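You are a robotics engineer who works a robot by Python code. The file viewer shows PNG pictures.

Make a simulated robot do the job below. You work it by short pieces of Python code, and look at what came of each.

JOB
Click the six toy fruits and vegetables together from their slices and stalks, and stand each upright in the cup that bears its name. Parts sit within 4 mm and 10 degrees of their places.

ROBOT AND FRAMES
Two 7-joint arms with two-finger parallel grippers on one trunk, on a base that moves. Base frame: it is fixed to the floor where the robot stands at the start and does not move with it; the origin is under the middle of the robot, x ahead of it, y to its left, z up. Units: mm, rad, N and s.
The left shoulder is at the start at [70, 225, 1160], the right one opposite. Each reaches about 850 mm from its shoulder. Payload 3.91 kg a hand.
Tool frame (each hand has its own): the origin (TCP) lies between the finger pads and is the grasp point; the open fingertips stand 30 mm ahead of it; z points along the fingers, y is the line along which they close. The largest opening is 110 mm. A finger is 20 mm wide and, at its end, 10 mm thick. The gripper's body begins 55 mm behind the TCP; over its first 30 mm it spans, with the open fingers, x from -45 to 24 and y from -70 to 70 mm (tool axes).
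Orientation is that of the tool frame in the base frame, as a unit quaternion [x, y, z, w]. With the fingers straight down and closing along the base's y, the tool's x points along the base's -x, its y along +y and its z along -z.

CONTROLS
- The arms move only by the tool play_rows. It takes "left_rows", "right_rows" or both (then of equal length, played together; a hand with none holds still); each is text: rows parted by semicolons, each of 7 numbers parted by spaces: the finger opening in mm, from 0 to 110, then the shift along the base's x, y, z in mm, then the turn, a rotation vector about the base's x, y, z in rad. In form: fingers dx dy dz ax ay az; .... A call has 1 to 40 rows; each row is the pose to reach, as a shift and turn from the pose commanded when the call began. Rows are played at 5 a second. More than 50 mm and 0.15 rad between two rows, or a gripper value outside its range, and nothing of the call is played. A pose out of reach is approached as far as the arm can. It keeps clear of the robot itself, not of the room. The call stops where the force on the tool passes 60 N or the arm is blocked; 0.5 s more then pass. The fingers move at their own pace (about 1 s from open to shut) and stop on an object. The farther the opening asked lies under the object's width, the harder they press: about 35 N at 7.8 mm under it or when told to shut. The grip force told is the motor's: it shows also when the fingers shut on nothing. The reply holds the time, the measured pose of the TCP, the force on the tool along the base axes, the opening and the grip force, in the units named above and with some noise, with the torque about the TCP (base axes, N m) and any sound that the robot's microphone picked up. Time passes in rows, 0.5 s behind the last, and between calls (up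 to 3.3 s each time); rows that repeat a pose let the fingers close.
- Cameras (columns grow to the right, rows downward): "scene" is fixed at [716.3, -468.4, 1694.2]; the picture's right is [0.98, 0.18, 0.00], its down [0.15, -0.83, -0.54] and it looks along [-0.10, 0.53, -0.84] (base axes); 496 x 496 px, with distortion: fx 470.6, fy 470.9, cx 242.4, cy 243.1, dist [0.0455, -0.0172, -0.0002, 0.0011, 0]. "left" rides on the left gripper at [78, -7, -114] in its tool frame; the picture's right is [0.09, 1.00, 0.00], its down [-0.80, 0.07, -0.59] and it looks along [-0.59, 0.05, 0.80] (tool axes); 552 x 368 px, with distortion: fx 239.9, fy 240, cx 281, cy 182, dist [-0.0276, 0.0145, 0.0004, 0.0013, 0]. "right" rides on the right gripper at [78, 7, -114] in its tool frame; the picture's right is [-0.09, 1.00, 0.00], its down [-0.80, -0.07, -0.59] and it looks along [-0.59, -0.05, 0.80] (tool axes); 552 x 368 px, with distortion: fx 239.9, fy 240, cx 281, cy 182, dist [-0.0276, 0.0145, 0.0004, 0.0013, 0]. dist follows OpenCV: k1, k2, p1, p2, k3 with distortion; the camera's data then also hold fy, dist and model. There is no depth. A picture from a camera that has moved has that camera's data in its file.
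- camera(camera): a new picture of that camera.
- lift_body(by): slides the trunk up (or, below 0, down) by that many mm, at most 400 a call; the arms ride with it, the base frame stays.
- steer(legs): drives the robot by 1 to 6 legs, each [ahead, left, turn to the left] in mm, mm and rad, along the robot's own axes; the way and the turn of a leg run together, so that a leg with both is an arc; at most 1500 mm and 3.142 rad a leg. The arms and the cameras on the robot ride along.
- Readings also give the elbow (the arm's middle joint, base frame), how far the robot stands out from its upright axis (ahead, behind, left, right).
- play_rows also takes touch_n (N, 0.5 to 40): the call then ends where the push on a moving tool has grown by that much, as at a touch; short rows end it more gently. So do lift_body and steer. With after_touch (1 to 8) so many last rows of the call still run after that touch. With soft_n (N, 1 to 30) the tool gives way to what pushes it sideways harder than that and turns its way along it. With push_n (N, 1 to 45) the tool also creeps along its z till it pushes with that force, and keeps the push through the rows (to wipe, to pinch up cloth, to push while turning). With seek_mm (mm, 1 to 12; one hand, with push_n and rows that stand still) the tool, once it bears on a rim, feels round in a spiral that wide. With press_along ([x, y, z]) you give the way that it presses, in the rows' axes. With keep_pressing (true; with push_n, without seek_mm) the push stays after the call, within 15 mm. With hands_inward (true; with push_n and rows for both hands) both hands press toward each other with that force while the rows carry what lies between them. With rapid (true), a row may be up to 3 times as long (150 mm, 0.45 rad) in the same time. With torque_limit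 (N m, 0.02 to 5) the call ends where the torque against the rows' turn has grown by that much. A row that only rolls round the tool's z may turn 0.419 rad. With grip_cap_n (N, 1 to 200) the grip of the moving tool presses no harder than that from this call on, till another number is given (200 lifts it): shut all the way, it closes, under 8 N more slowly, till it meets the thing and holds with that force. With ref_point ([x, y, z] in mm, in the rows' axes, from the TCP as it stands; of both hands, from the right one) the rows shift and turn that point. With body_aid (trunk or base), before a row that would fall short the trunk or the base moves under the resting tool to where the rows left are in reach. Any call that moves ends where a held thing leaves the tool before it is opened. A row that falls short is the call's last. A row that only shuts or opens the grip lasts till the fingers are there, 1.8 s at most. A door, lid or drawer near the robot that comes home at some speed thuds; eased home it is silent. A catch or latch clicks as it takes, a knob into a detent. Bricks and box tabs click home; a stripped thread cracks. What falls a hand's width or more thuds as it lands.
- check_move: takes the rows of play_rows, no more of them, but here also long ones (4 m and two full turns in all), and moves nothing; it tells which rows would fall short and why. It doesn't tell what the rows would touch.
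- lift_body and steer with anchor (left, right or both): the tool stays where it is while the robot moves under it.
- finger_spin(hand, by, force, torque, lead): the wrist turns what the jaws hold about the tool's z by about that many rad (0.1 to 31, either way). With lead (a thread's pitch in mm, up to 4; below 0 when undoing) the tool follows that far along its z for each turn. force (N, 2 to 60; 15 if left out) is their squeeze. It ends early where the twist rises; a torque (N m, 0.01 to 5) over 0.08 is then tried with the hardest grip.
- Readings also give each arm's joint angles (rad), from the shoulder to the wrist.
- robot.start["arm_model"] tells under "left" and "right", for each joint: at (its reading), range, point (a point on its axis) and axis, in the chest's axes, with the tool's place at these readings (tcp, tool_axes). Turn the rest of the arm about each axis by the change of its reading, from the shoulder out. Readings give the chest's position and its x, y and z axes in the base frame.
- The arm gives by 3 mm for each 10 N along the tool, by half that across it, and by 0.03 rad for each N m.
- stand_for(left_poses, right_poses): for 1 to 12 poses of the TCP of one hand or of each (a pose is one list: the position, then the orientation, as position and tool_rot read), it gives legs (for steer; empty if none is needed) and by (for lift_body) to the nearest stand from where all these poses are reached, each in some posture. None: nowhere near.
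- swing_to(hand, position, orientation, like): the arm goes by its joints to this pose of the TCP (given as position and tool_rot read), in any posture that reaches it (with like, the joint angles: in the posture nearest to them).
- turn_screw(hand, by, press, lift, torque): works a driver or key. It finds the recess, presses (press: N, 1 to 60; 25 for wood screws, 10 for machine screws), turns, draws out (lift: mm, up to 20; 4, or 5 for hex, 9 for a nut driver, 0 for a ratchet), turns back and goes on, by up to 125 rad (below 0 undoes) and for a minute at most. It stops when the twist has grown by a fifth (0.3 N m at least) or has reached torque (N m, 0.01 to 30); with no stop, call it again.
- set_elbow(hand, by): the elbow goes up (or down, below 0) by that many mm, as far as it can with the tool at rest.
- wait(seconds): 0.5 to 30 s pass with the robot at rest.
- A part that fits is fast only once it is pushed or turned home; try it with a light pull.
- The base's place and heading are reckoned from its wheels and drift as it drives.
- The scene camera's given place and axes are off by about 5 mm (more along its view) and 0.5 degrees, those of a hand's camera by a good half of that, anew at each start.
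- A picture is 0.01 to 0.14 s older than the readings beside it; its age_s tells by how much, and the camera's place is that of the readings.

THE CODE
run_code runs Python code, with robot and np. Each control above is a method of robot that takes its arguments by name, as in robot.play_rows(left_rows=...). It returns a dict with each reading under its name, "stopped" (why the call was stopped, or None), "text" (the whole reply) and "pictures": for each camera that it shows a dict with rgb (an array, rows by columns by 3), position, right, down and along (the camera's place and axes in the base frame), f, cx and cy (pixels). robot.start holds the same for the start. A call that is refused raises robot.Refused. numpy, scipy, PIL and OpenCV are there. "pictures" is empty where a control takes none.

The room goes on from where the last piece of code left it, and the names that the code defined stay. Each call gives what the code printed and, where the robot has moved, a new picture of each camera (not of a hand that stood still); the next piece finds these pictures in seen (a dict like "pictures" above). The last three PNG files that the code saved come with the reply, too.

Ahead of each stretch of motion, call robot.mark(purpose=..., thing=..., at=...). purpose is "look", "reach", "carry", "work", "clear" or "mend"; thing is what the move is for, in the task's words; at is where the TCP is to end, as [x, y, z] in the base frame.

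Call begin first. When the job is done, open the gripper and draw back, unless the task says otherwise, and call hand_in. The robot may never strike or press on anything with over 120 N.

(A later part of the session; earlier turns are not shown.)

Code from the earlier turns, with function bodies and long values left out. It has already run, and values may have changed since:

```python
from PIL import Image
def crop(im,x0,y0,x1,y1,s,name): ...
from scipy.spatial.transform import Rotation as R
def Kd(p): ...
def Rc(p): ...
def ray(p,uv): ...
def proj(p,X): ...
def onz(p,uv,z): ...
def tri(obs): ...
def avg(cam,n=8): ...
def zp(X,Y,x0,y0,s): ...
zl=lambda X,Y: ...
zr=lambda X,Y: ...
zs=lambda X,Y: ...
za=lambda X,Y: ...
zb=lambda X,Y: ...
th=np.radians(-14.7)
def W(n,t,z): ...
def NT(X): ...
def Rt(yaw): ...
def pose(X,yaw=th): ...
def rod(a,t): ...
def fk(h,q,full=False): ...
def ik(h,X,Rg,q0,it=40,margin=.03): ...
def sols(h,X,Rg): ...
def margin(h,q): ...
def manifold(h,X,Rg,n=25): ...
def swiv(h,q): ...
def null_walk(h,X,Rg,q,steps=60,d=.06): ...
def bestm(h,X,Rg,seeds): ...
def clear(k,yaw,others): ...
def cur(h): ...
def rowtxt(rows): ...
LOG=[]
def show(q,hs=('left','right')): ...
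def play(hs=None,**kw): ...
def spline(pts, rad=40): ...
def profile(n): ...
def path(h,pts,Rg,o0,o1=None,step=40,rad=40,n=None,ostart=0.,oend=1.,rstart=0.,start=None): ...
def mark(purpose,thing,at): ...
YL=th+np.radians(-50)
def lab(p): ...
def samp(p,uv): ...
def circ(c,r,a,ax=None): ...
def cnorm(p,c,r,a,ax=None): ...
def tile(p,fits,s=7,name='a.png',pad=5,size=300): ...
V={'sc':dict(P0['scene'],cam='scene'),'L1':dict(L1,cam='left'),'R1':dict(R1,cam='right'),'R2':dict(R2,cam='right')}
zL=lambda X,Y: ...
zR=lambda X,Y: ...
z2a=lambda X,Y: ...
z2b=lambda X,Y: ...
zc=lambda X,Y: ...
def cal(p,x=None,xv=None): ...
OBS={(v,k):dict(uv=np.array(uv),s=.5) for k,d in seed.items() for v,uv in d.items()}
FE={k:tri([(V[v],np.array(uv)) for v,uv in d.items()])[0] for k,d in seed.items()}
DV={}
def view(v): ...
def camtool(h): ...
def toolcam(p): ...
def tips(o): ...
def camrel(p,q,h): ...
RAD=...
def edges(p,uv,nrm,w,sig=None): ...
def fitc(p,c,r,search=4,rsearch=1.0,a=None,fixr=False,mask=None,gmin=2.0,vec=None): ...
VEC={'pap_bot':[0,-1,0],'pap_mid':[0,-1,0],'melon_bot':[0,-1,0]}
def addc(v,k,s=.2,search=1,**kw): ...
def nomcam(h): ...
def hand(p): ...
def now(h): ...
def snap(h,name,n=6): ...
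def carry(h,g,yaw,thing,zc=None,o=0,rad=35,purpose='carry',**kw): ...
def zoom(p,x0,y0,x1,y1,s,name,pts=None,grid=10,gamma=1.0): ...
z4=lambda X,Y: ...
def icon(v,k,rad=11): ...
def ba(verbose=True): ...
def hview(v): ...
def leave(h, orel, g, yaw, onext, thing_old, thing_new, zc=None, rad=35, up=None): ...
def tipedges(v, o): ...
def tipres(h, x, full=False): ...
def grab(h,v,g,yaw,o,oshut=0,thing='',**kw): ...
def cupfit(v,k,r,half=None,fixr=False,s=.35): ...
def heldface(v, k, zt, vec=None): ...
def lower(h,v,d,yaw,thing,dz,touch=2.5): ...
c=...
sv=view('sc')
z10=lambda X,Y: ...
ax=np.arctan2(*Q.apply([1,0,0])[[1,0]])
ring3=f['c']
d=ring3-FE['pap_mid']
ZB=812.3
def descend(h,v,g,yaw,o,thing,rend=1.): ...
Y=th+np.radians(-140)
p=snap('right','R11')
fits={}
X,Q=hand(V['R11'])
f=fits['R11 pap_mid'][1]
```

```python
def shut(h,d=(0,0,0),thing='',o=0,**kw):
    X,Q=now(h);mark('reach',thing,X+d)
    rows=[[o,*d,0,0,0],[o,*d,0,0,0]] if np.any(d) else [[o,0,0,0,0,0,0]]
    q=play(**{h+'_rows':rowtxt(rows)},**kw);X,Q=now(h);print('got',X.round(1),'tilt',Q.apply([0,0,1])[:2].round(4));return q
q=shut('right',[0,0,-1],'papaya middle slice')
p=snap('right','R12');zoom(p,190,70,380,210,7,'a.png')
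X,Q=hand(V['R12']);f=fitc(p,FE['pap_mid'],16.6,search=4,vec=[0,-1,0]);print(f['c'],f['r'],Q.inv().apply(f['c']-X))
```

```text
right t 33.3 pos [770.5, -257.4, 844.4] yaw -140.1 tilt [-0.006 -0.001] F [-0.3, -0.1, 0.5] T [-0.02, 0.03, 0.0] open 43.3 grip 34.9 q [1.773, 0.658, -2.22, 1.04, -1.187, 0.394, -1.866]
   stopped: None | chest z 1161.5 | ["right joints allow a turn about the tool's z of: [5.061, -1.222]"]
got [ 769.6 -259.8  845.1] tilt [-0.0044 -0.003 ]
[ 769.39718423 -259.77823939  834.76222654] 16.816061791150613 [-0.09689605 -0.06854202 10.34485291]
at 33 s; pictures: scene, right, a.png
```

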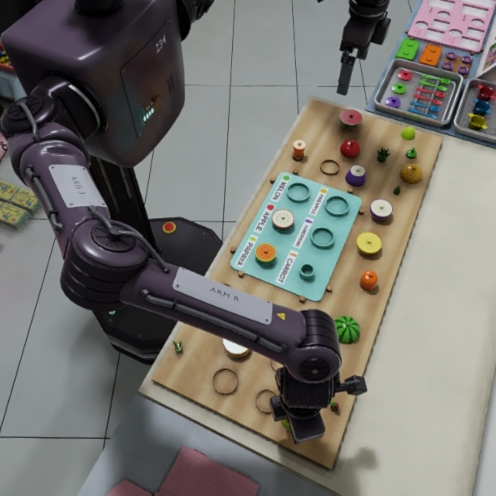

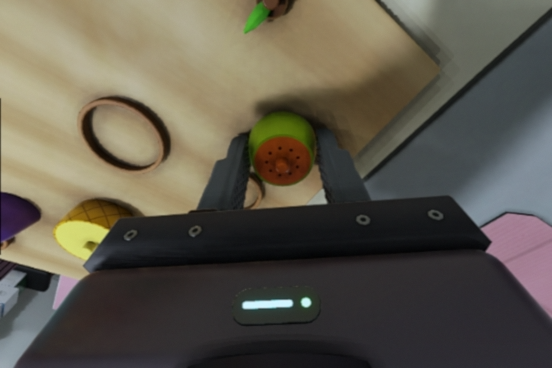

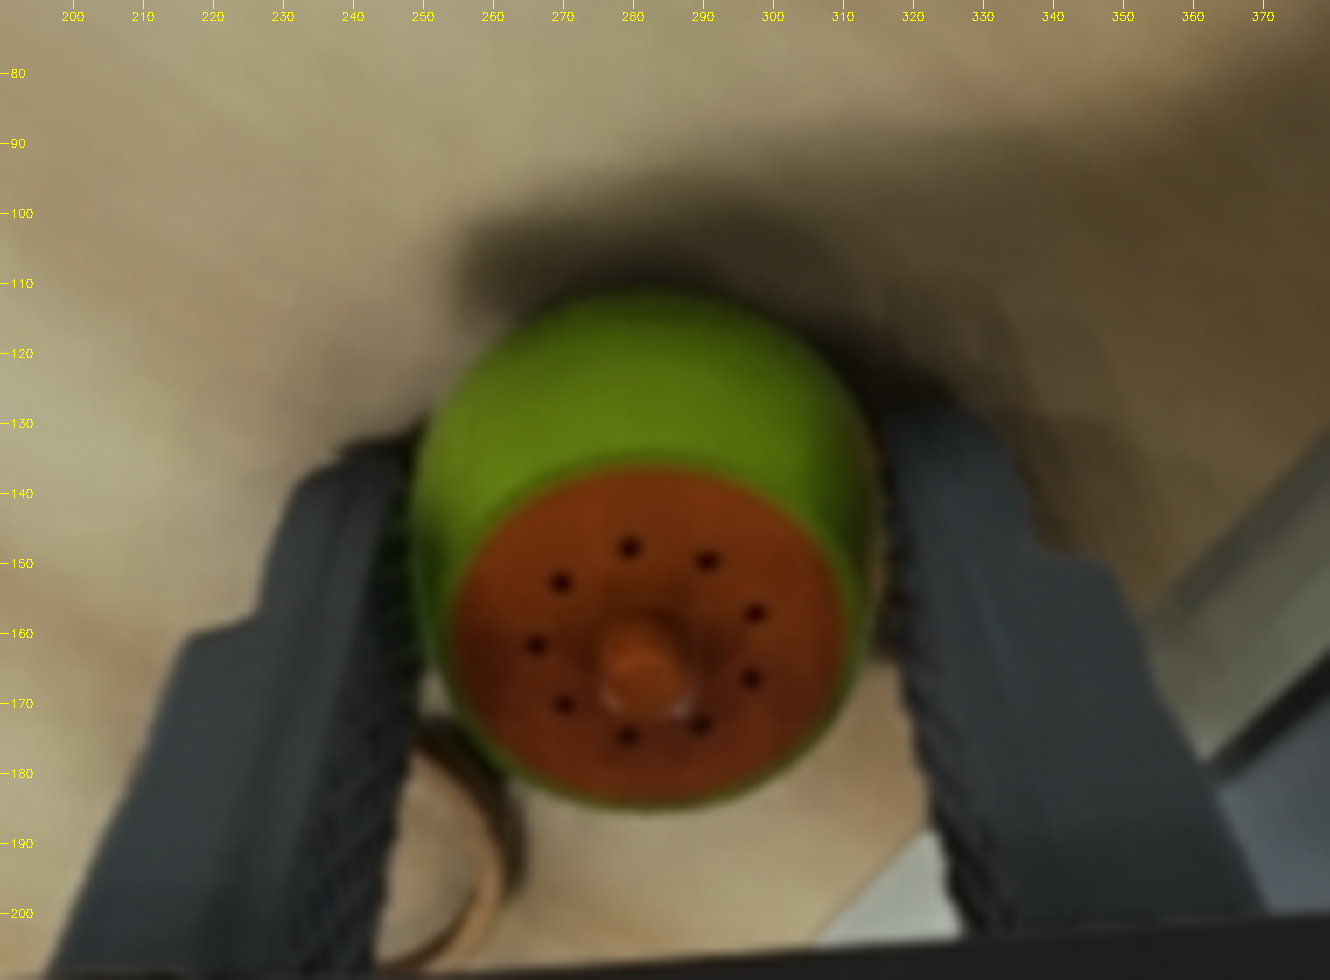

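```python
PV=np.array([.7,.7,.7,2.,2.,2.])
EST={}
def meas(h,q):
    X,Q=now(h);X2=np.array(q[h+'_position'],float);Q2=R.from_quat(q[h+'_tool_rot'])
    return (X+X2)/2,R.concatenate([Q,Q2]).mean()
def upd(h,q,row,K=.4):
    Xm,Qm=meas(h,q)
    if h not in EST or row is None: EST[h]=(Xm,Qm);return
    Xp=EST[h][0]+row[1:4];Qp=R.from_rotvec(row[4:7])*EST[h][1];e=Xm-Xp;Kv=np.array([K,K,K])
    if q['stopped']: Kv[2]=1
    if np.linalg.norm(e[:2])>4: Kv[:2]=1
    if abs(e[2])>4: Kv[2]=1
    EST[h]=(Xp+Kv*e,R.from_rotvec(K*(Qm*Qp.inv()).as_rotvec())*Qp)
    print('   est',EST[h][0].round(1),'innov',e.round(1),'tilt',EST[h][1].apply([0,0,1])[:2].round(4))
def run(h,rows,**kw):
    q=play(**{h+'_rows':rowtxt(rows)},**kw);upd(h,q,np.array(rows[-1],float));return q
Xa,Qa=meas('right',LOG[-1][1]);Xb=(hand(V['R11'])[0]+np.array(LOG[-2][1]['right_position']))/2+[0,0,-1]
EST['right']=((Xa+Xb)/2,Qa);print(EST['right'][0])
def carry(h,g,yaw,thing,zc=None,o=0,rad=35,purpose='carry',**kw):
    st=EST[h];X=st[0];zc=max(g[2]+12,X[2]+30) if zc is None else zc
    pts=[np.r_[X[:2],zc],np.r_[g[:2],zc],g] if zc>g[2]+1 else [np.r_[X[:2],zc],g]
    rows=path(h,pts,Rt(yaw),o,rad=rad,start=st,rstart=.12,**kw)
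    mark(purpose,thing,g);print('aim',np.round(g,1));return run(h,rows)
def snap(h,name,n=6):
    p=avg(h,n);p['cam']=h
    if h in EST:   # use the filtered hand pose as the camera's prior place
        X,Q=EST[h];pos,M=nomcam(h);p['position']=X+Q.apply(pos);p['right'],p['down'],p['along']=Q.apply(M)
    V[name]=p;return view(name)
HB=EST['right'][0][2]-ZB;print('base below TCP',HB)
q=carry('right',np.r_[FE['cup_pap'][:2],841.3+HB+22],Y,'papaya middle slice',zc=912)
p=snap('right','R13');zoom(p,190,60,380,200,7,'a.png')
```

```text
[ 770.17618072 -258.73418269  844.60879172]
base below TCP 32.30879172478217
aim [668.4  60.3 895.6]
right t 36.7 pos [666.8, 62.0, 896.6] yaw -140.1 tilt [0.001 0.006] F [0.3, -0.3, 0.5] T [0.0, -0.03, 0.02] open 43.3 grip 34.8 q [1.95, 0.503, -1.995, 1.997, -1.216, 0.202, -0.813]
   stopped: None | chest z 1160.7 | ["right joints allow a turn about the tool's z of: [3.84, -2.269]"]
   est [668.   60.8 896.6] innov [-1.   1.2  2.4] tilt [0.0006 0.0024]
at 37 s; pictures: scene, right, a.png
```

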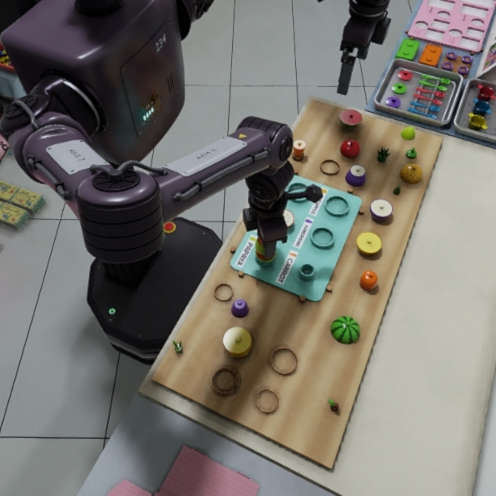

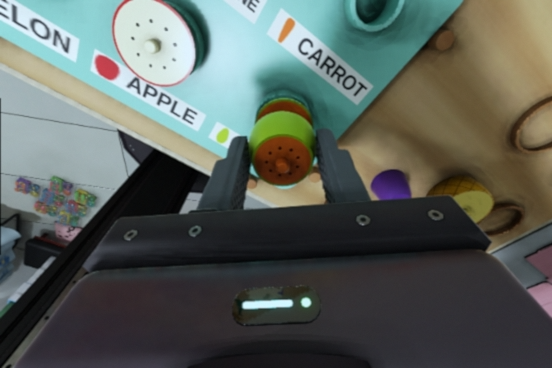

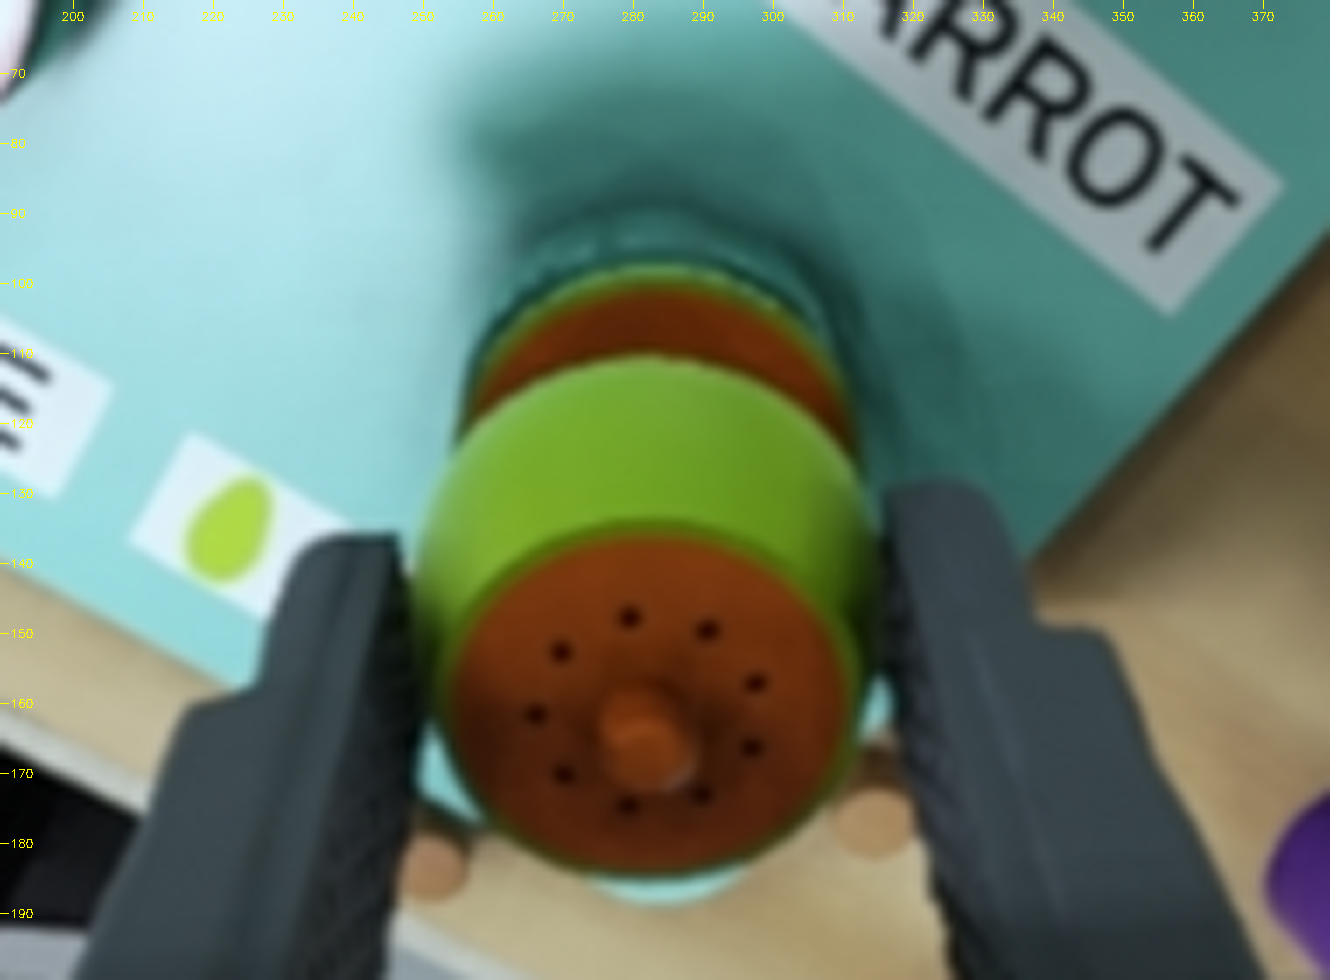

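```python
fits={}
for k in ['i_apple','i_car']: icon('R13',k,13)
addc('R13','d2',s=.3,search=3)
RAD['apple_bot_c']=23.6;VEC['apple_bot_c']=[0,1,0]
addc('R13','apple_bot_c',search=4)
V['sc2']=dict(avg('scene',8),cam='scene')
p2=cal(V['sc2']);f=fitc(p2,FE['apple_bot_c'],23.3,search=2,vec=[0,1,0]);OBS['sc','apple_bot_c']=dict(uv=f['uv'],s=.25);fits['sc apple']=(p2,f)
ba(['apple_bot_c','i_apple','i_car','d2','cup_pap','pap_mid','pap_bot','apple_bot']);print(DV['R13'].round(2))
p=view('R13');X,Q=hview('R13');ax=np.arctan2(*Q.apply([1,0,0])[[1,0]]);print(X)
arc=lambda half,n=60:ax+np.linspace(-half,half,n)
for fx in (True,False):
    ft=fitc(p,np.r_[FE['cup_pap'][:2],841.3],20.6,search=2,rsearch=0,a=arc(1.15),vec=[0,-1,0],fixr=fx);print('target',ft['c'].round(2),round(ft['r'],2),round(ft['res'],2),Q.inv().apply(ft['c']-X).round(2))
    fb=fitc(p,X+Q.apply([0,0,HB]),22.7,search=2,rsearch=0,a=arc(.85),vec=[0,1,0],fixr=fx);print('base',fb['c'].round(2),round(fb['r'],2),round(fb['res'],2),Q.inv().apply(fb['c']-X).round(2))
fh=fitc(p,X+Q.apply([0,0,HB-22.5]),16.7,search=2,vec=[0,-1,0]);print('top',fh['c'].round(2),round(fh['r'],2),Q.inv().apply(fh['c']-X).round(2))
fits.update(t=(p,ft),b=(p,fb),h=(p,fh));tile(None,fits)
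```

```text
R13 i_apple [660.4 197.6 816.2] [2.3 0.7]
R13 i_car [728.2  79.7 816.4] [0.6 0.7]
R13 d2 [759.7 -24.  821.5] 5.83 0.09 89
R13 apple_bot_c [693.4 156.2 837.1] 23.62 0.07 73
scene [ 2.07 -7.49 -2.79 -2.1  -3.44 -3.01] +- [3.35 3.12 1.92 3.03 3.31 2.54] 
left [-0.63  0.87  6.12  1.51  0.95 -3.63] +- [0.57 0.69 1.16 3.56 3.05 1.45] [-0.2  0.   0.3 -0.1  1.3  0.3]
right [-0.55  0.77  2.76 -3.39 -1.04  4.13] +- [0.37 0.56 0.7  2.67 2.02 1.16] [ 0.4  0.3  0.1  0.5 -0.3 -0.1  0.1 -0.4  0.7  0.4]
apple_bot_c [654.3 215.4 691.6] [1.6 2.6 6.2] {'R13': (-0.1, 0.1), 'sc': (0.5, 23.9)}
i_apple [660.  198.8 815.5] [0.5 0.5 1. ] {'sc': (0.0, -0.1), 'R1': (-0.1, -0.1), 'R8': (-0.0, 0.1), 'R13': (0.0, -0.1)}
i_car [728.4  79.8 815.7] [0.4 0.5 1. ] {'sc': (-0.2, -0.1), 'R1': (0.1, -0.2), 'L1': (-0.0, -0.3), 'R4': (0.2, -0.1), 'R5': (0.1, 0.0), 'R13': (0.1, 0.1)}
d2 [760.2 -24.2 821.1] [0.4 0.4 0.9] {'sc': (0.1, -0.7), 'R1': (0.7, 1.0), 'R2': (-0.1, 0.1), 'L1': (-0.0, 2.1), 'R3': (-0.0, 0.2), 'R4': (-0.1, -0.1), 'R6': (0.1, -0.3), 'R13': (0.1, -0.0)}
cup_pap [668.3  59.9 824.1] [0.6 0.6 1.4] {'sc': (-0.4, -0.1), 'R1': (0.4, -0.2), 'R4': (0.1, 0.0)}
pap_mid [ 769.6 -257.7  833.7] [0.6 0.6 1.3] {'sc': (0.1, 0.1), 'R10': (-0.0, -0.0), 'R11': (-0.0, 0.0)}
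pap_bot [746.7 -93.9 835.9] [0.5 0.5 1.1] {'sc': (0.0, 0.0), 'R2': (-0.0, 0.0)}
apple_bot [ 833.8 -153.5  833.3] [0.4 0.6 1. ] {'sc': (-0.1, 0.1), 'R2': (0.1, -0.1), 'R1': (0.2, 0.2), 'R3': (0.0, -0.0), 'R6': (-0.1, 0.1)}
[ 0.15  0.05 -1.15 -0.21 -0.71 -0.82]
[668.62904477  60.95567235 897.52405604]
target [669.83  60.38 841.3 ] 20.6 0.09 [ 0.75  1.2  56.22]
base [669.26  61.29 865.22] 22.7 0.06 [ 0.66  0.07 32.31]
target [669.63  60.32 841.3 ] 20.78 0.1 [ 0.55  1.17 56.22]
base [669.63  61.41 865.22] 22.35 0.06 [ 1.05  0.11 32.31]
top [668.85  61.05 887.72] 16.73 [0.23 0.04 9.81]
at 37 s; pictures: a.png
```

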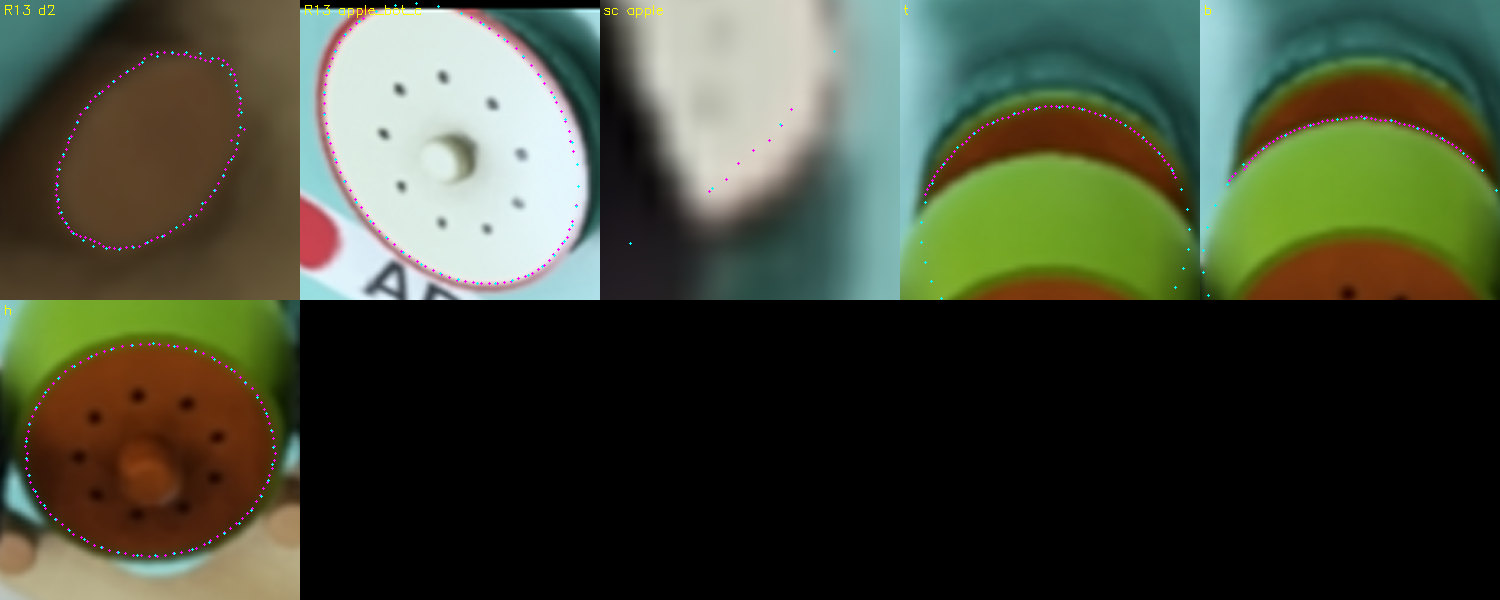

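```python
del OBS['sc','apple_bot_c'],OBS['R13','apple_bot_c'];FE['apple_bot_c']=np.array([693.6,154.9,837.5])
ba(['i_apple','i_car','d2','cup_pap','pap_mid','pap_bot','apple_bot']);print({k:v.round(1).tolist() for k,v in DV.items()})
p=view('R13');X,Q=hview('R13');ax=np.arctan2(*Q.apply([1,0,0])[[1,0]]);print(X)
for zt in (840.3,841.3):
    ft=fitc(p,np.r_[FE['cup_pap'][:2],zt],20.6,search=2,rsearch=0,a=arc(1.15),vec=[0,-1,0],fixr=True);print('target',ft['c'].round(2),round(ft['r'],2),round(ft['res'],2),Q.inv().apply(ft['c']-X).round(2))
fb=fitc(p,X+Q.apply([0,0,HB]),22.7,search=2,rsearch=0,a=arc(.85),vec=[0,1,0],fixr=True);print('base',fb['c'].round(2),round(fb['r'],2),round(fb['res'],2),Q.inv().apply(fb['c']-X).round(2))
fh=fitc(p,X+Q.apply([0,0,HB-22.5]),16.7,search=2,vec=[0,-1,0]);print('top',fh['c'].round(2),round(fh['r'],2),Q.inv().apply(fh['c']-X).round(2))
```

```text
scene [ 6.08 -3.66 -2.91  1.99 -7.37 -1.68] +- [3.55 2.96 1.89 2.88 3.51 2.6 ] 
left [-0.66  0.88  6.26  1.81  1.13 -3.66] +- [0.57 0.7  1.13 3.59 3.04 1.45] [-0.2  0.   0.2 -0.1  1.2  0.3]
right [-0.75  1.08  2.82 -1.56 -0.03  4.68] +- [0.37 0.55 0.69 2.52 2.   1.18] [ 0.4  0.5  0.1  0.7 -0.4  0.   0.  -0.3  0.7  0.3]
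i_apple [660.  198.9 815.3] [0.5 0.5 1. ] {'sc': (0.1, 0.2), 'R1': (-0.1, -0.1), 'R8': (0.0, 0.0), 'R13': (-0.1, -0.0)}
i_car [728.4  79.9 815.8] [0.4 0.5 1. ] {'sc': (-0.1, -0.1), 'R1': (0.1, -0.2), 'L1': (0.0, -0.3), 'R4': (0.2, -0.1), 'R5': (0.1, 0.0), 'R13': (0.0, 0.1)}
d2 [760.2 -24.2 821.1] [0.4 0.4 0.9] {'sc': (0.2, -0.7), 'R1': (0.7, 1.0), 'R2': (-0.1, 0.1), 'L1': (0.0, 2.1), 'R3': (-0.0, 0.2), 'R4': (-0.1, -0.1), 'R6': (0.1, -0.2), 'R13': (0.1, -0.1)}
cup_pap [668.3  60.  824.2] [0.6 0.6 1.4] {'sc': (-0.4, -0.0), 'R1': (0.5, -0.1), 'R4': (0.1, 0.0)}
pap_mid [ 769.8 -257.7  833.7] [0.6 0.6 1.3] {'sc': (0.1, 0.1), 'R10': (-0.0, -0.0), 'R11': (-0.0, 0.0)}
pap_bot [746.7 -93.9 835.9] [0.5 0.5 1.1] {'sc': (-0.0, -0.0), 'R2': (0.0, -0.0)}
apple_bot [ 833.8 -153.5  833.3] [0.4 0.6 1. ] {'sc': (-0.1, 0.0), 'R2': (0.1, -0.1), 'R1': (0.1, 0.3), 'R3': (0.0, -0.0), 'R6': (-0.0, 0.1)}
{'L1': [0.3, -0.1, -0.3, 0.5, 0.7, -0.6], 'R1': [-0.2, -0.3, -0.3, 0.9, -0.1, 0.3], 'R2': [-0.3, -0.5, -0.1, 0.3, 0.6, 0.1], 'R3': [-0.2, -0.2, 0.6, 0.1, -0.3, 0.4], 'R4': [1.2, 0.3, 0.6, -0.9, -0.0, 1.1], 'R5': [0.2, 0.7, -0.0, -0.8, -0.1, -0.2], 'R6': [0.3, -0.1, -0.0, 0.1, -0.0, 2.3], 'R8': [0.2, -0.2, -0.0, 0.1, 0.8, -1.2], 'R10': [0.0, -0.5, 0.1, 0.7, 0.3, 0.2], 'R11': [-0.4, 0.5, 0.0, -0.5, -0.4, -0.0], 'R13': [-0.1, 0.1, -0.9, 0.4, -0.3, -0.2]}
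[668.48192082  61.09265978 897.30004082]
target [669.52  60.4  840.3 ] 20.6 0.09 [ 0.53  1.2  57.  ]
target [669.8   60.52 841.3 ] 20.6 0.09 [ 0.83  1.21 56.  ]
base [669.09  61.43 864.99] 22.7 0.05 [6.300e-01 3.000e-02 3.231e+01]
top [668.65  61.21 887.49] 16.71 [ 0.18 -0.01  9.81]
at 37 s; pictures: none, as the robot has not moved
```

```python
d=np.array([0.7,-0.95]);Z0=EST['right'][0][2]+(X[2]-hand(V['R13'])[0][2]);EST['right']=(np.r_[EST['right'][0][:2],Z0],EST['right'][1])
rows=[[0,*d,-z,0,0,0] for z in (4,9,13,16,18,20,22,24,26,28)]
mark('work','papaya middle slice',EST['right'][0]+[*d,-25])
q=run('right',rows,touch_n=3)
print('gap left',EST['right'][0][2]-HB-840)
p=snap('right','R14');zoom(p,190,60,380,200,7,'a.png')
```

```text
right t 39.1 pos [668.0, 59.7, 875.9] yaw -140.0 tilt [0.003 0.005] F [0.7, -0.2, 0.4] T [-0.03, 0.01, 0.0] open 43.3 grip 35.1 q [1.913, 0.489, -2.037, 1.977, -1.173, 0.157, -0.822]
   stopped: stopped in row 9 (right hand): the force on the tool changed by as much as was asked; the commanded pose now lies on the row's line, as far along as the tool got | chest z 1162.9 | ["right joints allow a turn about the tool's z of: [3.84, -2.443]", 'heard: snap', "stopped in row 9 (right hand): the force on the tool changed by as much as was asked; the commanded pose now lies on the row's line, as far along as the tool got"]
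   est [668.7  59.5 875.9] innov [-0.1 -0.7  6.6] tilt [0.0015 0.0035]
gap left 3.578785080594571
at 39 s; pictures: scene, right, a.png
```

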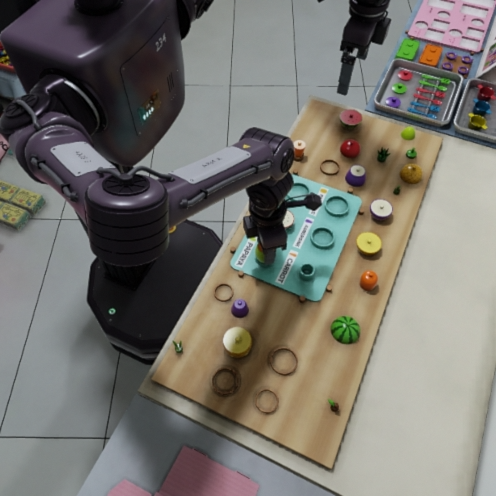

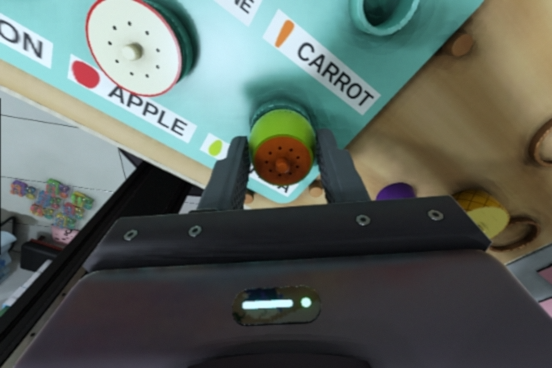

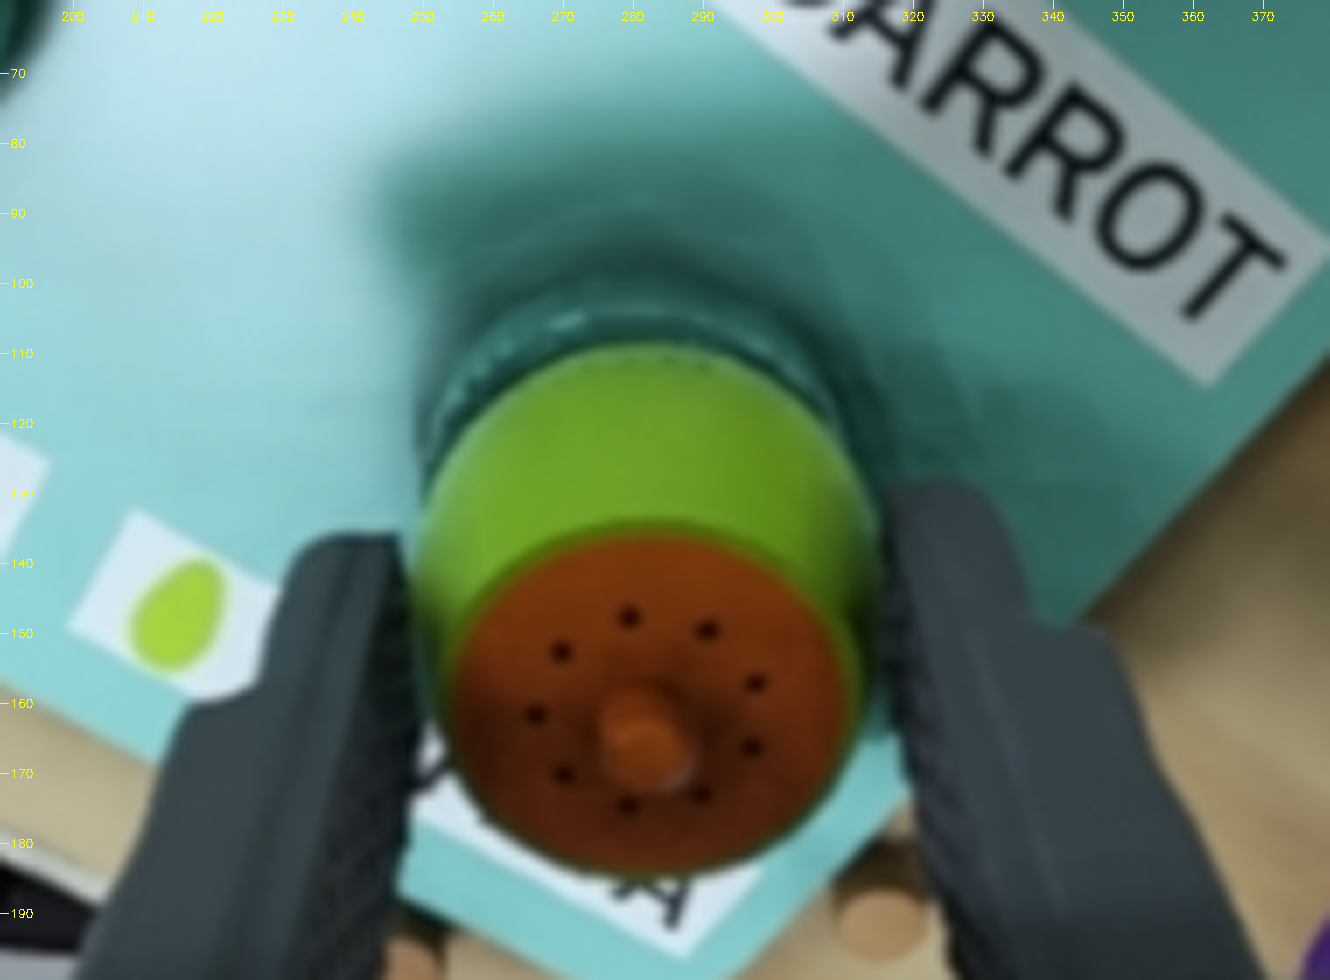

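```python
fits={}
for k in ['i_apple','i_car','i_pap']: icon('R14',k,13)
addc('R14','d2',s=.3,search=3)
ba(['i_car']);p=view('R14');X,Q=hview('R14');print(X,DV['R14'].round(2))
pts=np.vstack([circ(X+Q.apply([.3,0,HB]),22.7,arc(1.3,30)),circ(np.r_[(X+Q.apply([.3,0,HB]))[:2],840],20.6,arc(1.3,14)),circ(FE['cup_pap'],19.1,arc(1.3,14))])
a=zoom(p,240,90,325,145,12,None,gamma=.75);b=zoom(p,240,90,325,145,12,None,pts=proj(p,pts),gamma=.75)
Image.fromarray(np.vstack([a,b])).save('a.png')
s2=avg('scene',8);zoom(s2,235,215,300,280,14,'b.png')
```

```text
R14 i_apple [659.2 199.1 815.3] [-0.1  1.1]
R14 i_car [727.8  79.8 815.8] [-0.1  1. ]
R14 i_pap [633.3 104.6 815.3] [-0.4  1. ]
R14 d2 [759.6 -24.8 821.1] 5.85 0.07 90
scene [ 6.22 -3.78 -2.99  1.93 -7.55 -1.6 ] +- [3.53 2.95 1.88 2.86 3.48 2.59] 
left [-0.67  0.9   6.22  1.87  1.18 -3.68] +- [0.57 0.7  1.13 3.59 3.03 1.45] [-0.2  0.   0.2 -0.1  1.2  0.3]
right [-0.74  1.06  2.77 -1.57 -0.07  4.52] +- [0.37 0.55 0.69 2.48 1.98 1.15] [ 0.4  0.4  0.1  0.6 -0.4 -0.   0.  -0.4  0.7  0.4]
i_car [728.3  79.9 815.8] [0.4 0.4 1. ] {'sc': (-0.1, -0.0), 'R1': (0.1, -0.2), 'L1': (0.0, -0.3), 'R4': (0.2, -0.1), 'R5': (0.1, -0.0), 'R13': (-0.0, 0.0), 'R14': (0.0, 0.1)}
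[669.18221896  59.60363801 875.39311677] [ 0.08 -0.58  0.12  0.68  0.22 -0.45]
at 39 s; pictures: a.png, b.png
```

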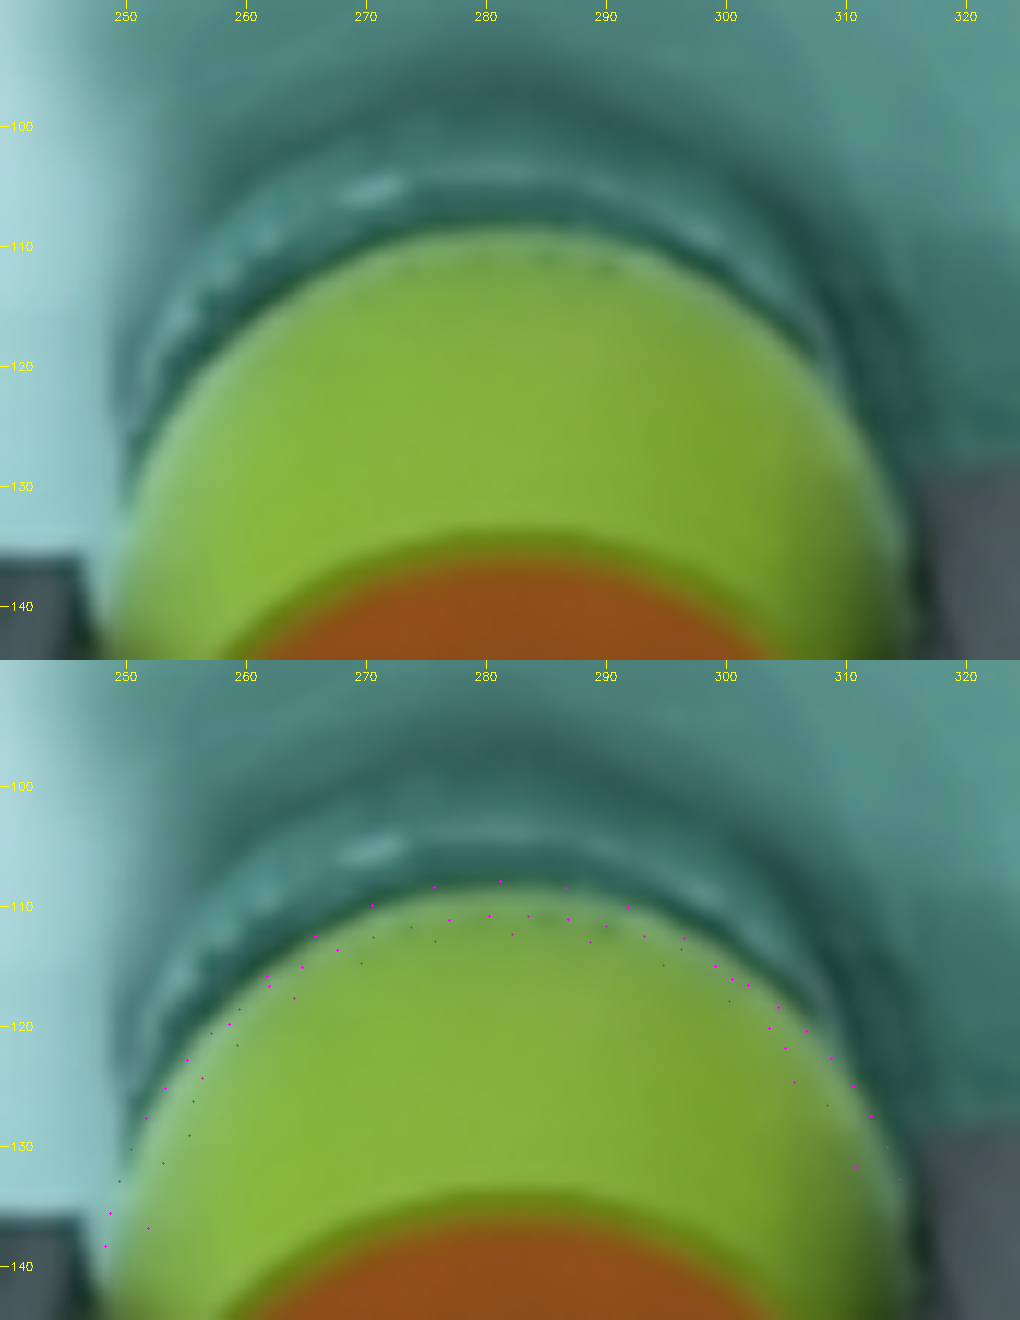

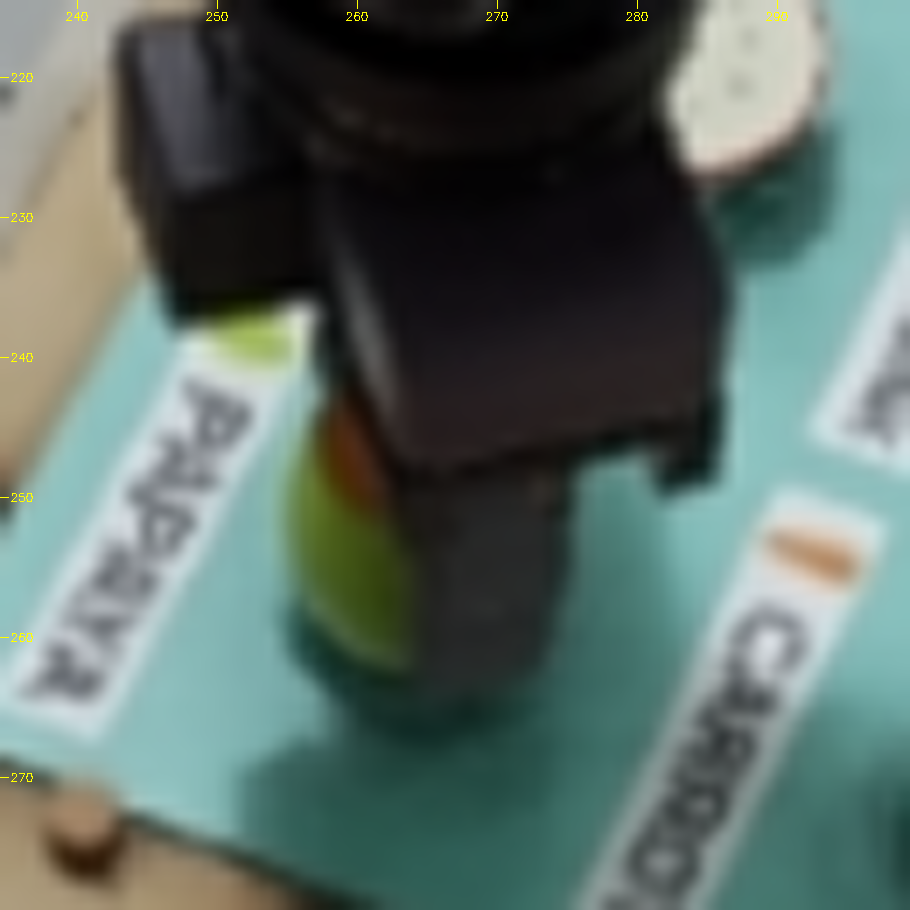

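```python
rows=[[0,0,0,-z,0,0,0] for z in (1.5,3,4.5,6,7.5,9)]
mark('work','papaya middle slice',EST['right'][0]+[0,0,-3.5])
q=run('right',rows,touch_n=9)
print('gap left',EST['right'][0][2]-HB-840)
p=snap('right','R15');zoom(p,190,60,380,200,7,'a.png')
```

```text
right t 40.4 pos [668.3, 59.4, 875.7] yaw -140.0 tilt [0.003 0.007] F [-0.5, 2.0, 2.1] T [0.05, 0.04, -0.02] open 43.3 grip 34.9 q [1.909, 0.49, -2.035, 1.976, -1.173, 0.157, -0.827]
   stopped: stopped in row 4 (right hand): the force on the tool changed by as much as was asked; the commanded pose now lies on the row's line, as far along as the tool got | chest z 1162.9 | ["right joints allow a turn about the tool's z of: [3.84, -2.269]", "stopped in row 4 (right hand): the force on the tool changed by as much as was asked; the commanded pose now lies on the row's line, as far along as the tool got"]
   est [668.8  59.2 875.7] innov [ 0.2 -0.7  8.8] tilt [0.0019 0.0047]
gap left 3.3643297614858056
at 40 s; pictures: scene, a.png
```

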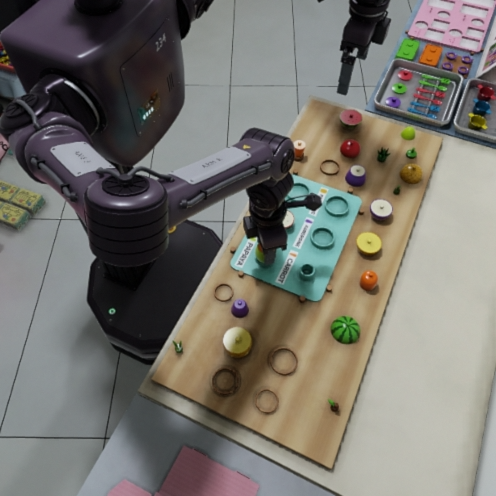

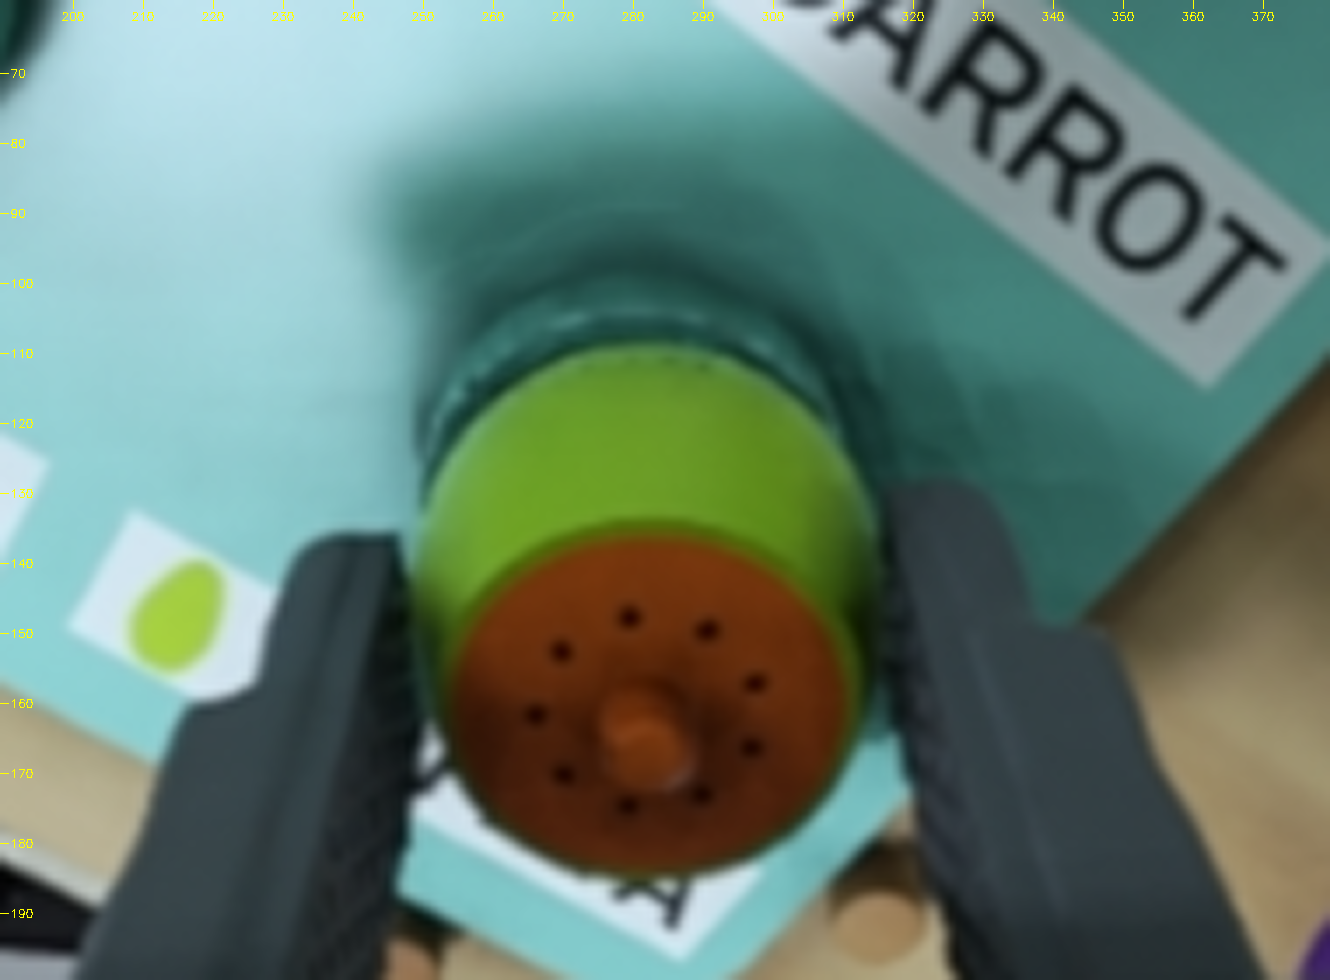

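```python
ZB=810.0
mark('work','papaya middle slice',EST['right'][0]+[0,0,5])
q=run('right',[[0,0,0,3,0,0,0],[0,0,0,5.5,0,0,0]])
p=snap('right','R16')
a=zoom(V['R15'],230,85,335,150,10,None,gamma=.75);b=zoom(p,230,85,335,150,10,None,gamma=.75)
Image.fromarray(np.vstack([a,b])).save('a.png')
```

```text
right t 41.0 pos [669.6, 59.1, 880.0] yaw -140.1 tilt [0.003 0.005] F [0.6, -0.6, -0.2] T [-0.01, 0.0, 0.01] open 43.3 grip 34.6 q [1.92, 0.492, -2.028, 1.979, -1.182, 0.166, -0.824]
   stopped: None | chest z 1162.9 | ["right joints allow a turn about the tool's z of: [3.84, -2.443]"]
   est [669.   59.1 880.9] innov [ 0.6 -0.4 -0.7] tilt [0.0026 0.005 ]
at 41 s; pictures: scene, right, a.png
```

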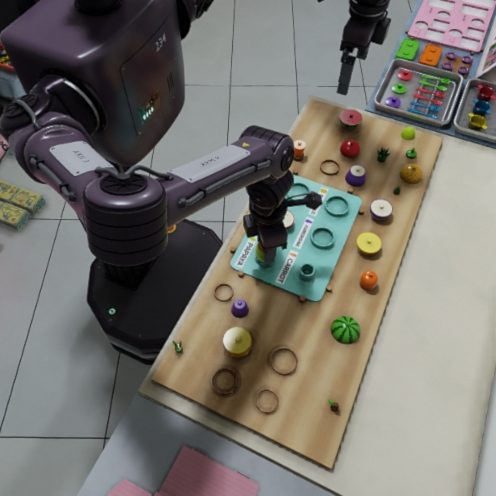

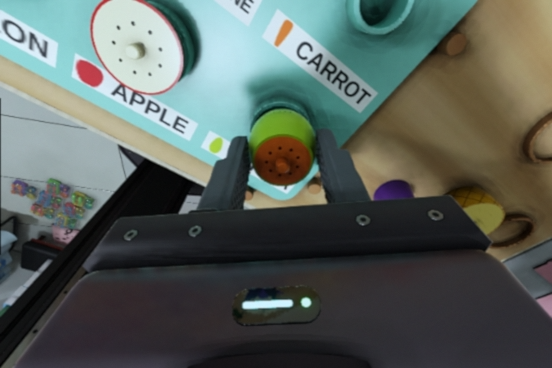

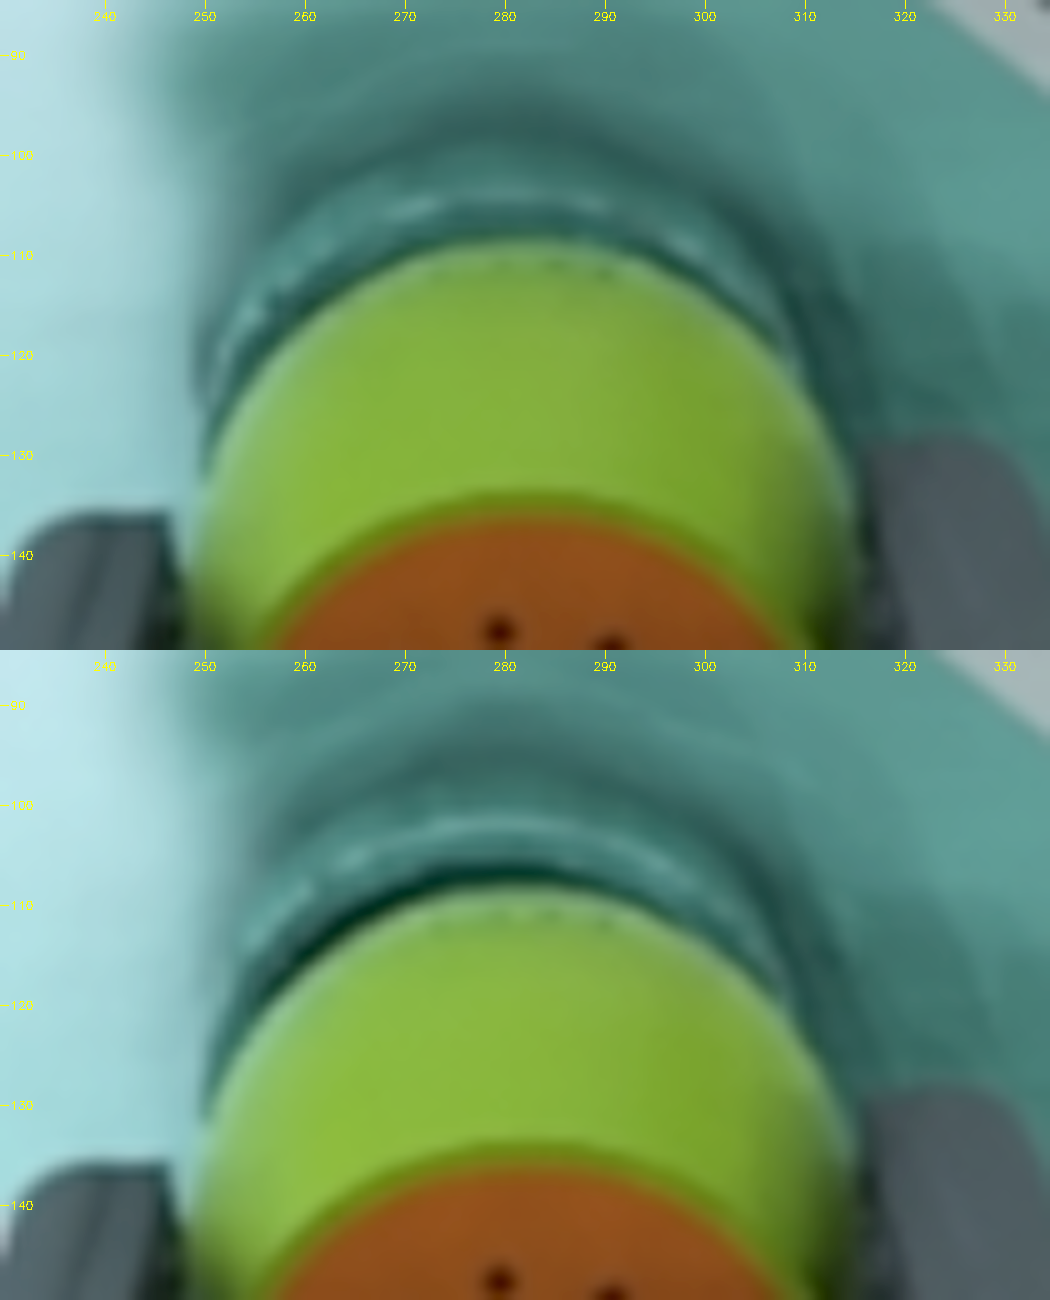

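```python
def setdown(h,thing,dz=5.,d=(0,0),orel=60):
    X=EST[h][0];mark('carry',thing,X+[*d,-dz])
    rows=[[0,d[0]*.6,d[1]*.6,-dz*.6,0,0,0],[0,*d,-dz,0,0,0]]
    q=run(h,rows);return q
def leave(h,orel,g,yaw,onext,thing_old,thing_new,zc=None,rad=35,via=()):
    # open, rise and flow on to hover over the next part
    X=EST[h][0];mark('clear',thing_old,X)
    run(h,[[orel,0,0,0,0,0,0]]);st=EST[h];X=st[0]
    zc=max(g[2]+8,X[2]+50) if zc is None else zc
    pts=[np.r_[X[:2],zc],*via,np.r_[g[:2],zc],g] if zc>g[2]+1 else [np.r_[X[:2],zc],*via,g]
    rows=path(h,pts,Rt(yaw),orel,rad=rad,start=st,rstart=.15)
    for rw in rows:
        if np.hypot(rw[1],rw[2])>25 and abs(onext-orel)>3.5: rw[0]=onext
    mark('reach',thing_new,g);print('aim',np.round(g,1))
    return run(h,rows)
q=setdown('right','papaya middle slice',5.2,(-.6,.6))
FE['pap_mid_c']=np.r_[EST['right'][0][:2],864.8]
Y=th+np.radians(-110)
q=leave('right',60,FE['pine_bot']+[0,0,75],Y,74,'papaya middle slice','pineapple bottom slice',zc=925)
snap('right','R17')
C=np.array(q['chest position']);CA=np.array(q['chest axes'])
def tochest(X,Q): return CA@(X-C),CA@Q.as_matrix()
gL=np.r_[FE['melon_bot'][:2],990]
Xc,Rg=tochest(gL,Rt(YL));q0=np.array(q['left_joint angles'])
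m,qb=bestm('left',Xc,Rg,[[1.8,.8,-2.2,1.5,-1.2,.4,1.4]]);print(m,qb.round(2),q0)
for s in np.linspace(0,1,9):
    x,Rr,pts,axs=fk('left',q0+(qb-q0)*s,True);print((CA.T@x+C).round(0),(CA.T@Rr[:,2]).round(2),'elbow',(CA.T@pts[3]+C).round(0))
```

```text
right t 41.7 pos [668.3, 59.9, 875.0] yaw -140.1 tilt [0.005 0.005] F [0.5, 0.4, 2.7] T [-0.05, -0.04, 0.02] open 43.3 grip 35.1 q [1.909, 0.489, -2.033, 1.979, -1.176, 0.15, -0.82]
   stopped: None | chest z 1163.0 | ["right joints allow a turn about the tool's z of: [3.84, -2.443]"]
   est [668.4  59.7 875.3] innov [-0.2  0.1 -1. ] tilt [0.0036 0.0046]
right t 42.5 pos [666.8, 60.6, 873.2] yaw -140.1 tilt [0.005 0.005] F [-0.4, 0.3, -0.5] T [-0.02, -0.01, 0.01] open 60.1 grip 0.1 q [1.906, 0.49, -2.035, 1.981, -1.175, 0.147, -0.82]
   stopped: None | chest z 1162.9 | ["right joints allow a turn about the tool's z of: [3.84, -2.443]"]
   est [667.8  59.9 874.6] innov [-1.4  0.3 -1.8] tilt [0.004  0.0046]
aim [885.8 128.9 908.9]
right t 44.8 pos [885.7, 131.4, 909.5] yaw -110.0 tilt [ 0.004 -0.007] F [0.3, -0.4, 0.3] T [0.02, 0.0, 0.02] open 74.2 grip 0.1 q [1.831, -0.281, -2.321, 0.728, -1.157, 0.759, -1.723]
   stopped: None | chest z 1164.5 | ["right joints allow a turn about the tool's z of: [1.222, -1.571]"]
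   est [885.7 129.9 908.9] innov [-0.2  2.6 -0.1] tilt [ 0.0014 -0.0028]
0.045862631843721635 [ 2.51  1.06 -2.49  1.81 -1.42  0.38  1.28] [-0.407  2.515  0.667  1.887 -1.265  0.794  2.531]
[ 786.  374. 1099.] [-0. -0. -1.] elbow [ 572.  586. 1388.]
[ 804.  502. 1130.] [ 0.13 -0.08 -0.99] elbow [ 502.  654. 1374.]
[ 790.  587. 1110.] [ 0.18 -0.21 -0.96] elbow [ 453.  707. 1325.]
[ 778.  608. 1056.] [ 0.18 -0.37 -0.91] elbow [ 439.  740. 1258.]
[ 780.  573. 1001.] [ 0.11 -0.51 -0.86] elbow [ 461.  751. 1199.]
[787. 512. 968.] [ 0.   -0.55 -0.84] elbow [ 506.  743. 1168.]
[792. 464. 955.] [-0.09 -0.47 -0.88] elbow [ 556.  722. 1175.]
[803. 458. 959.] [-0.09 -0.27 -0.96] elbow [ 589.  698. 1217.]
[822. 506. 990.] [ 0. -0. -1.] elbow [ 588.  674. 1282.]
at 45 s; pictures: scene, right
```

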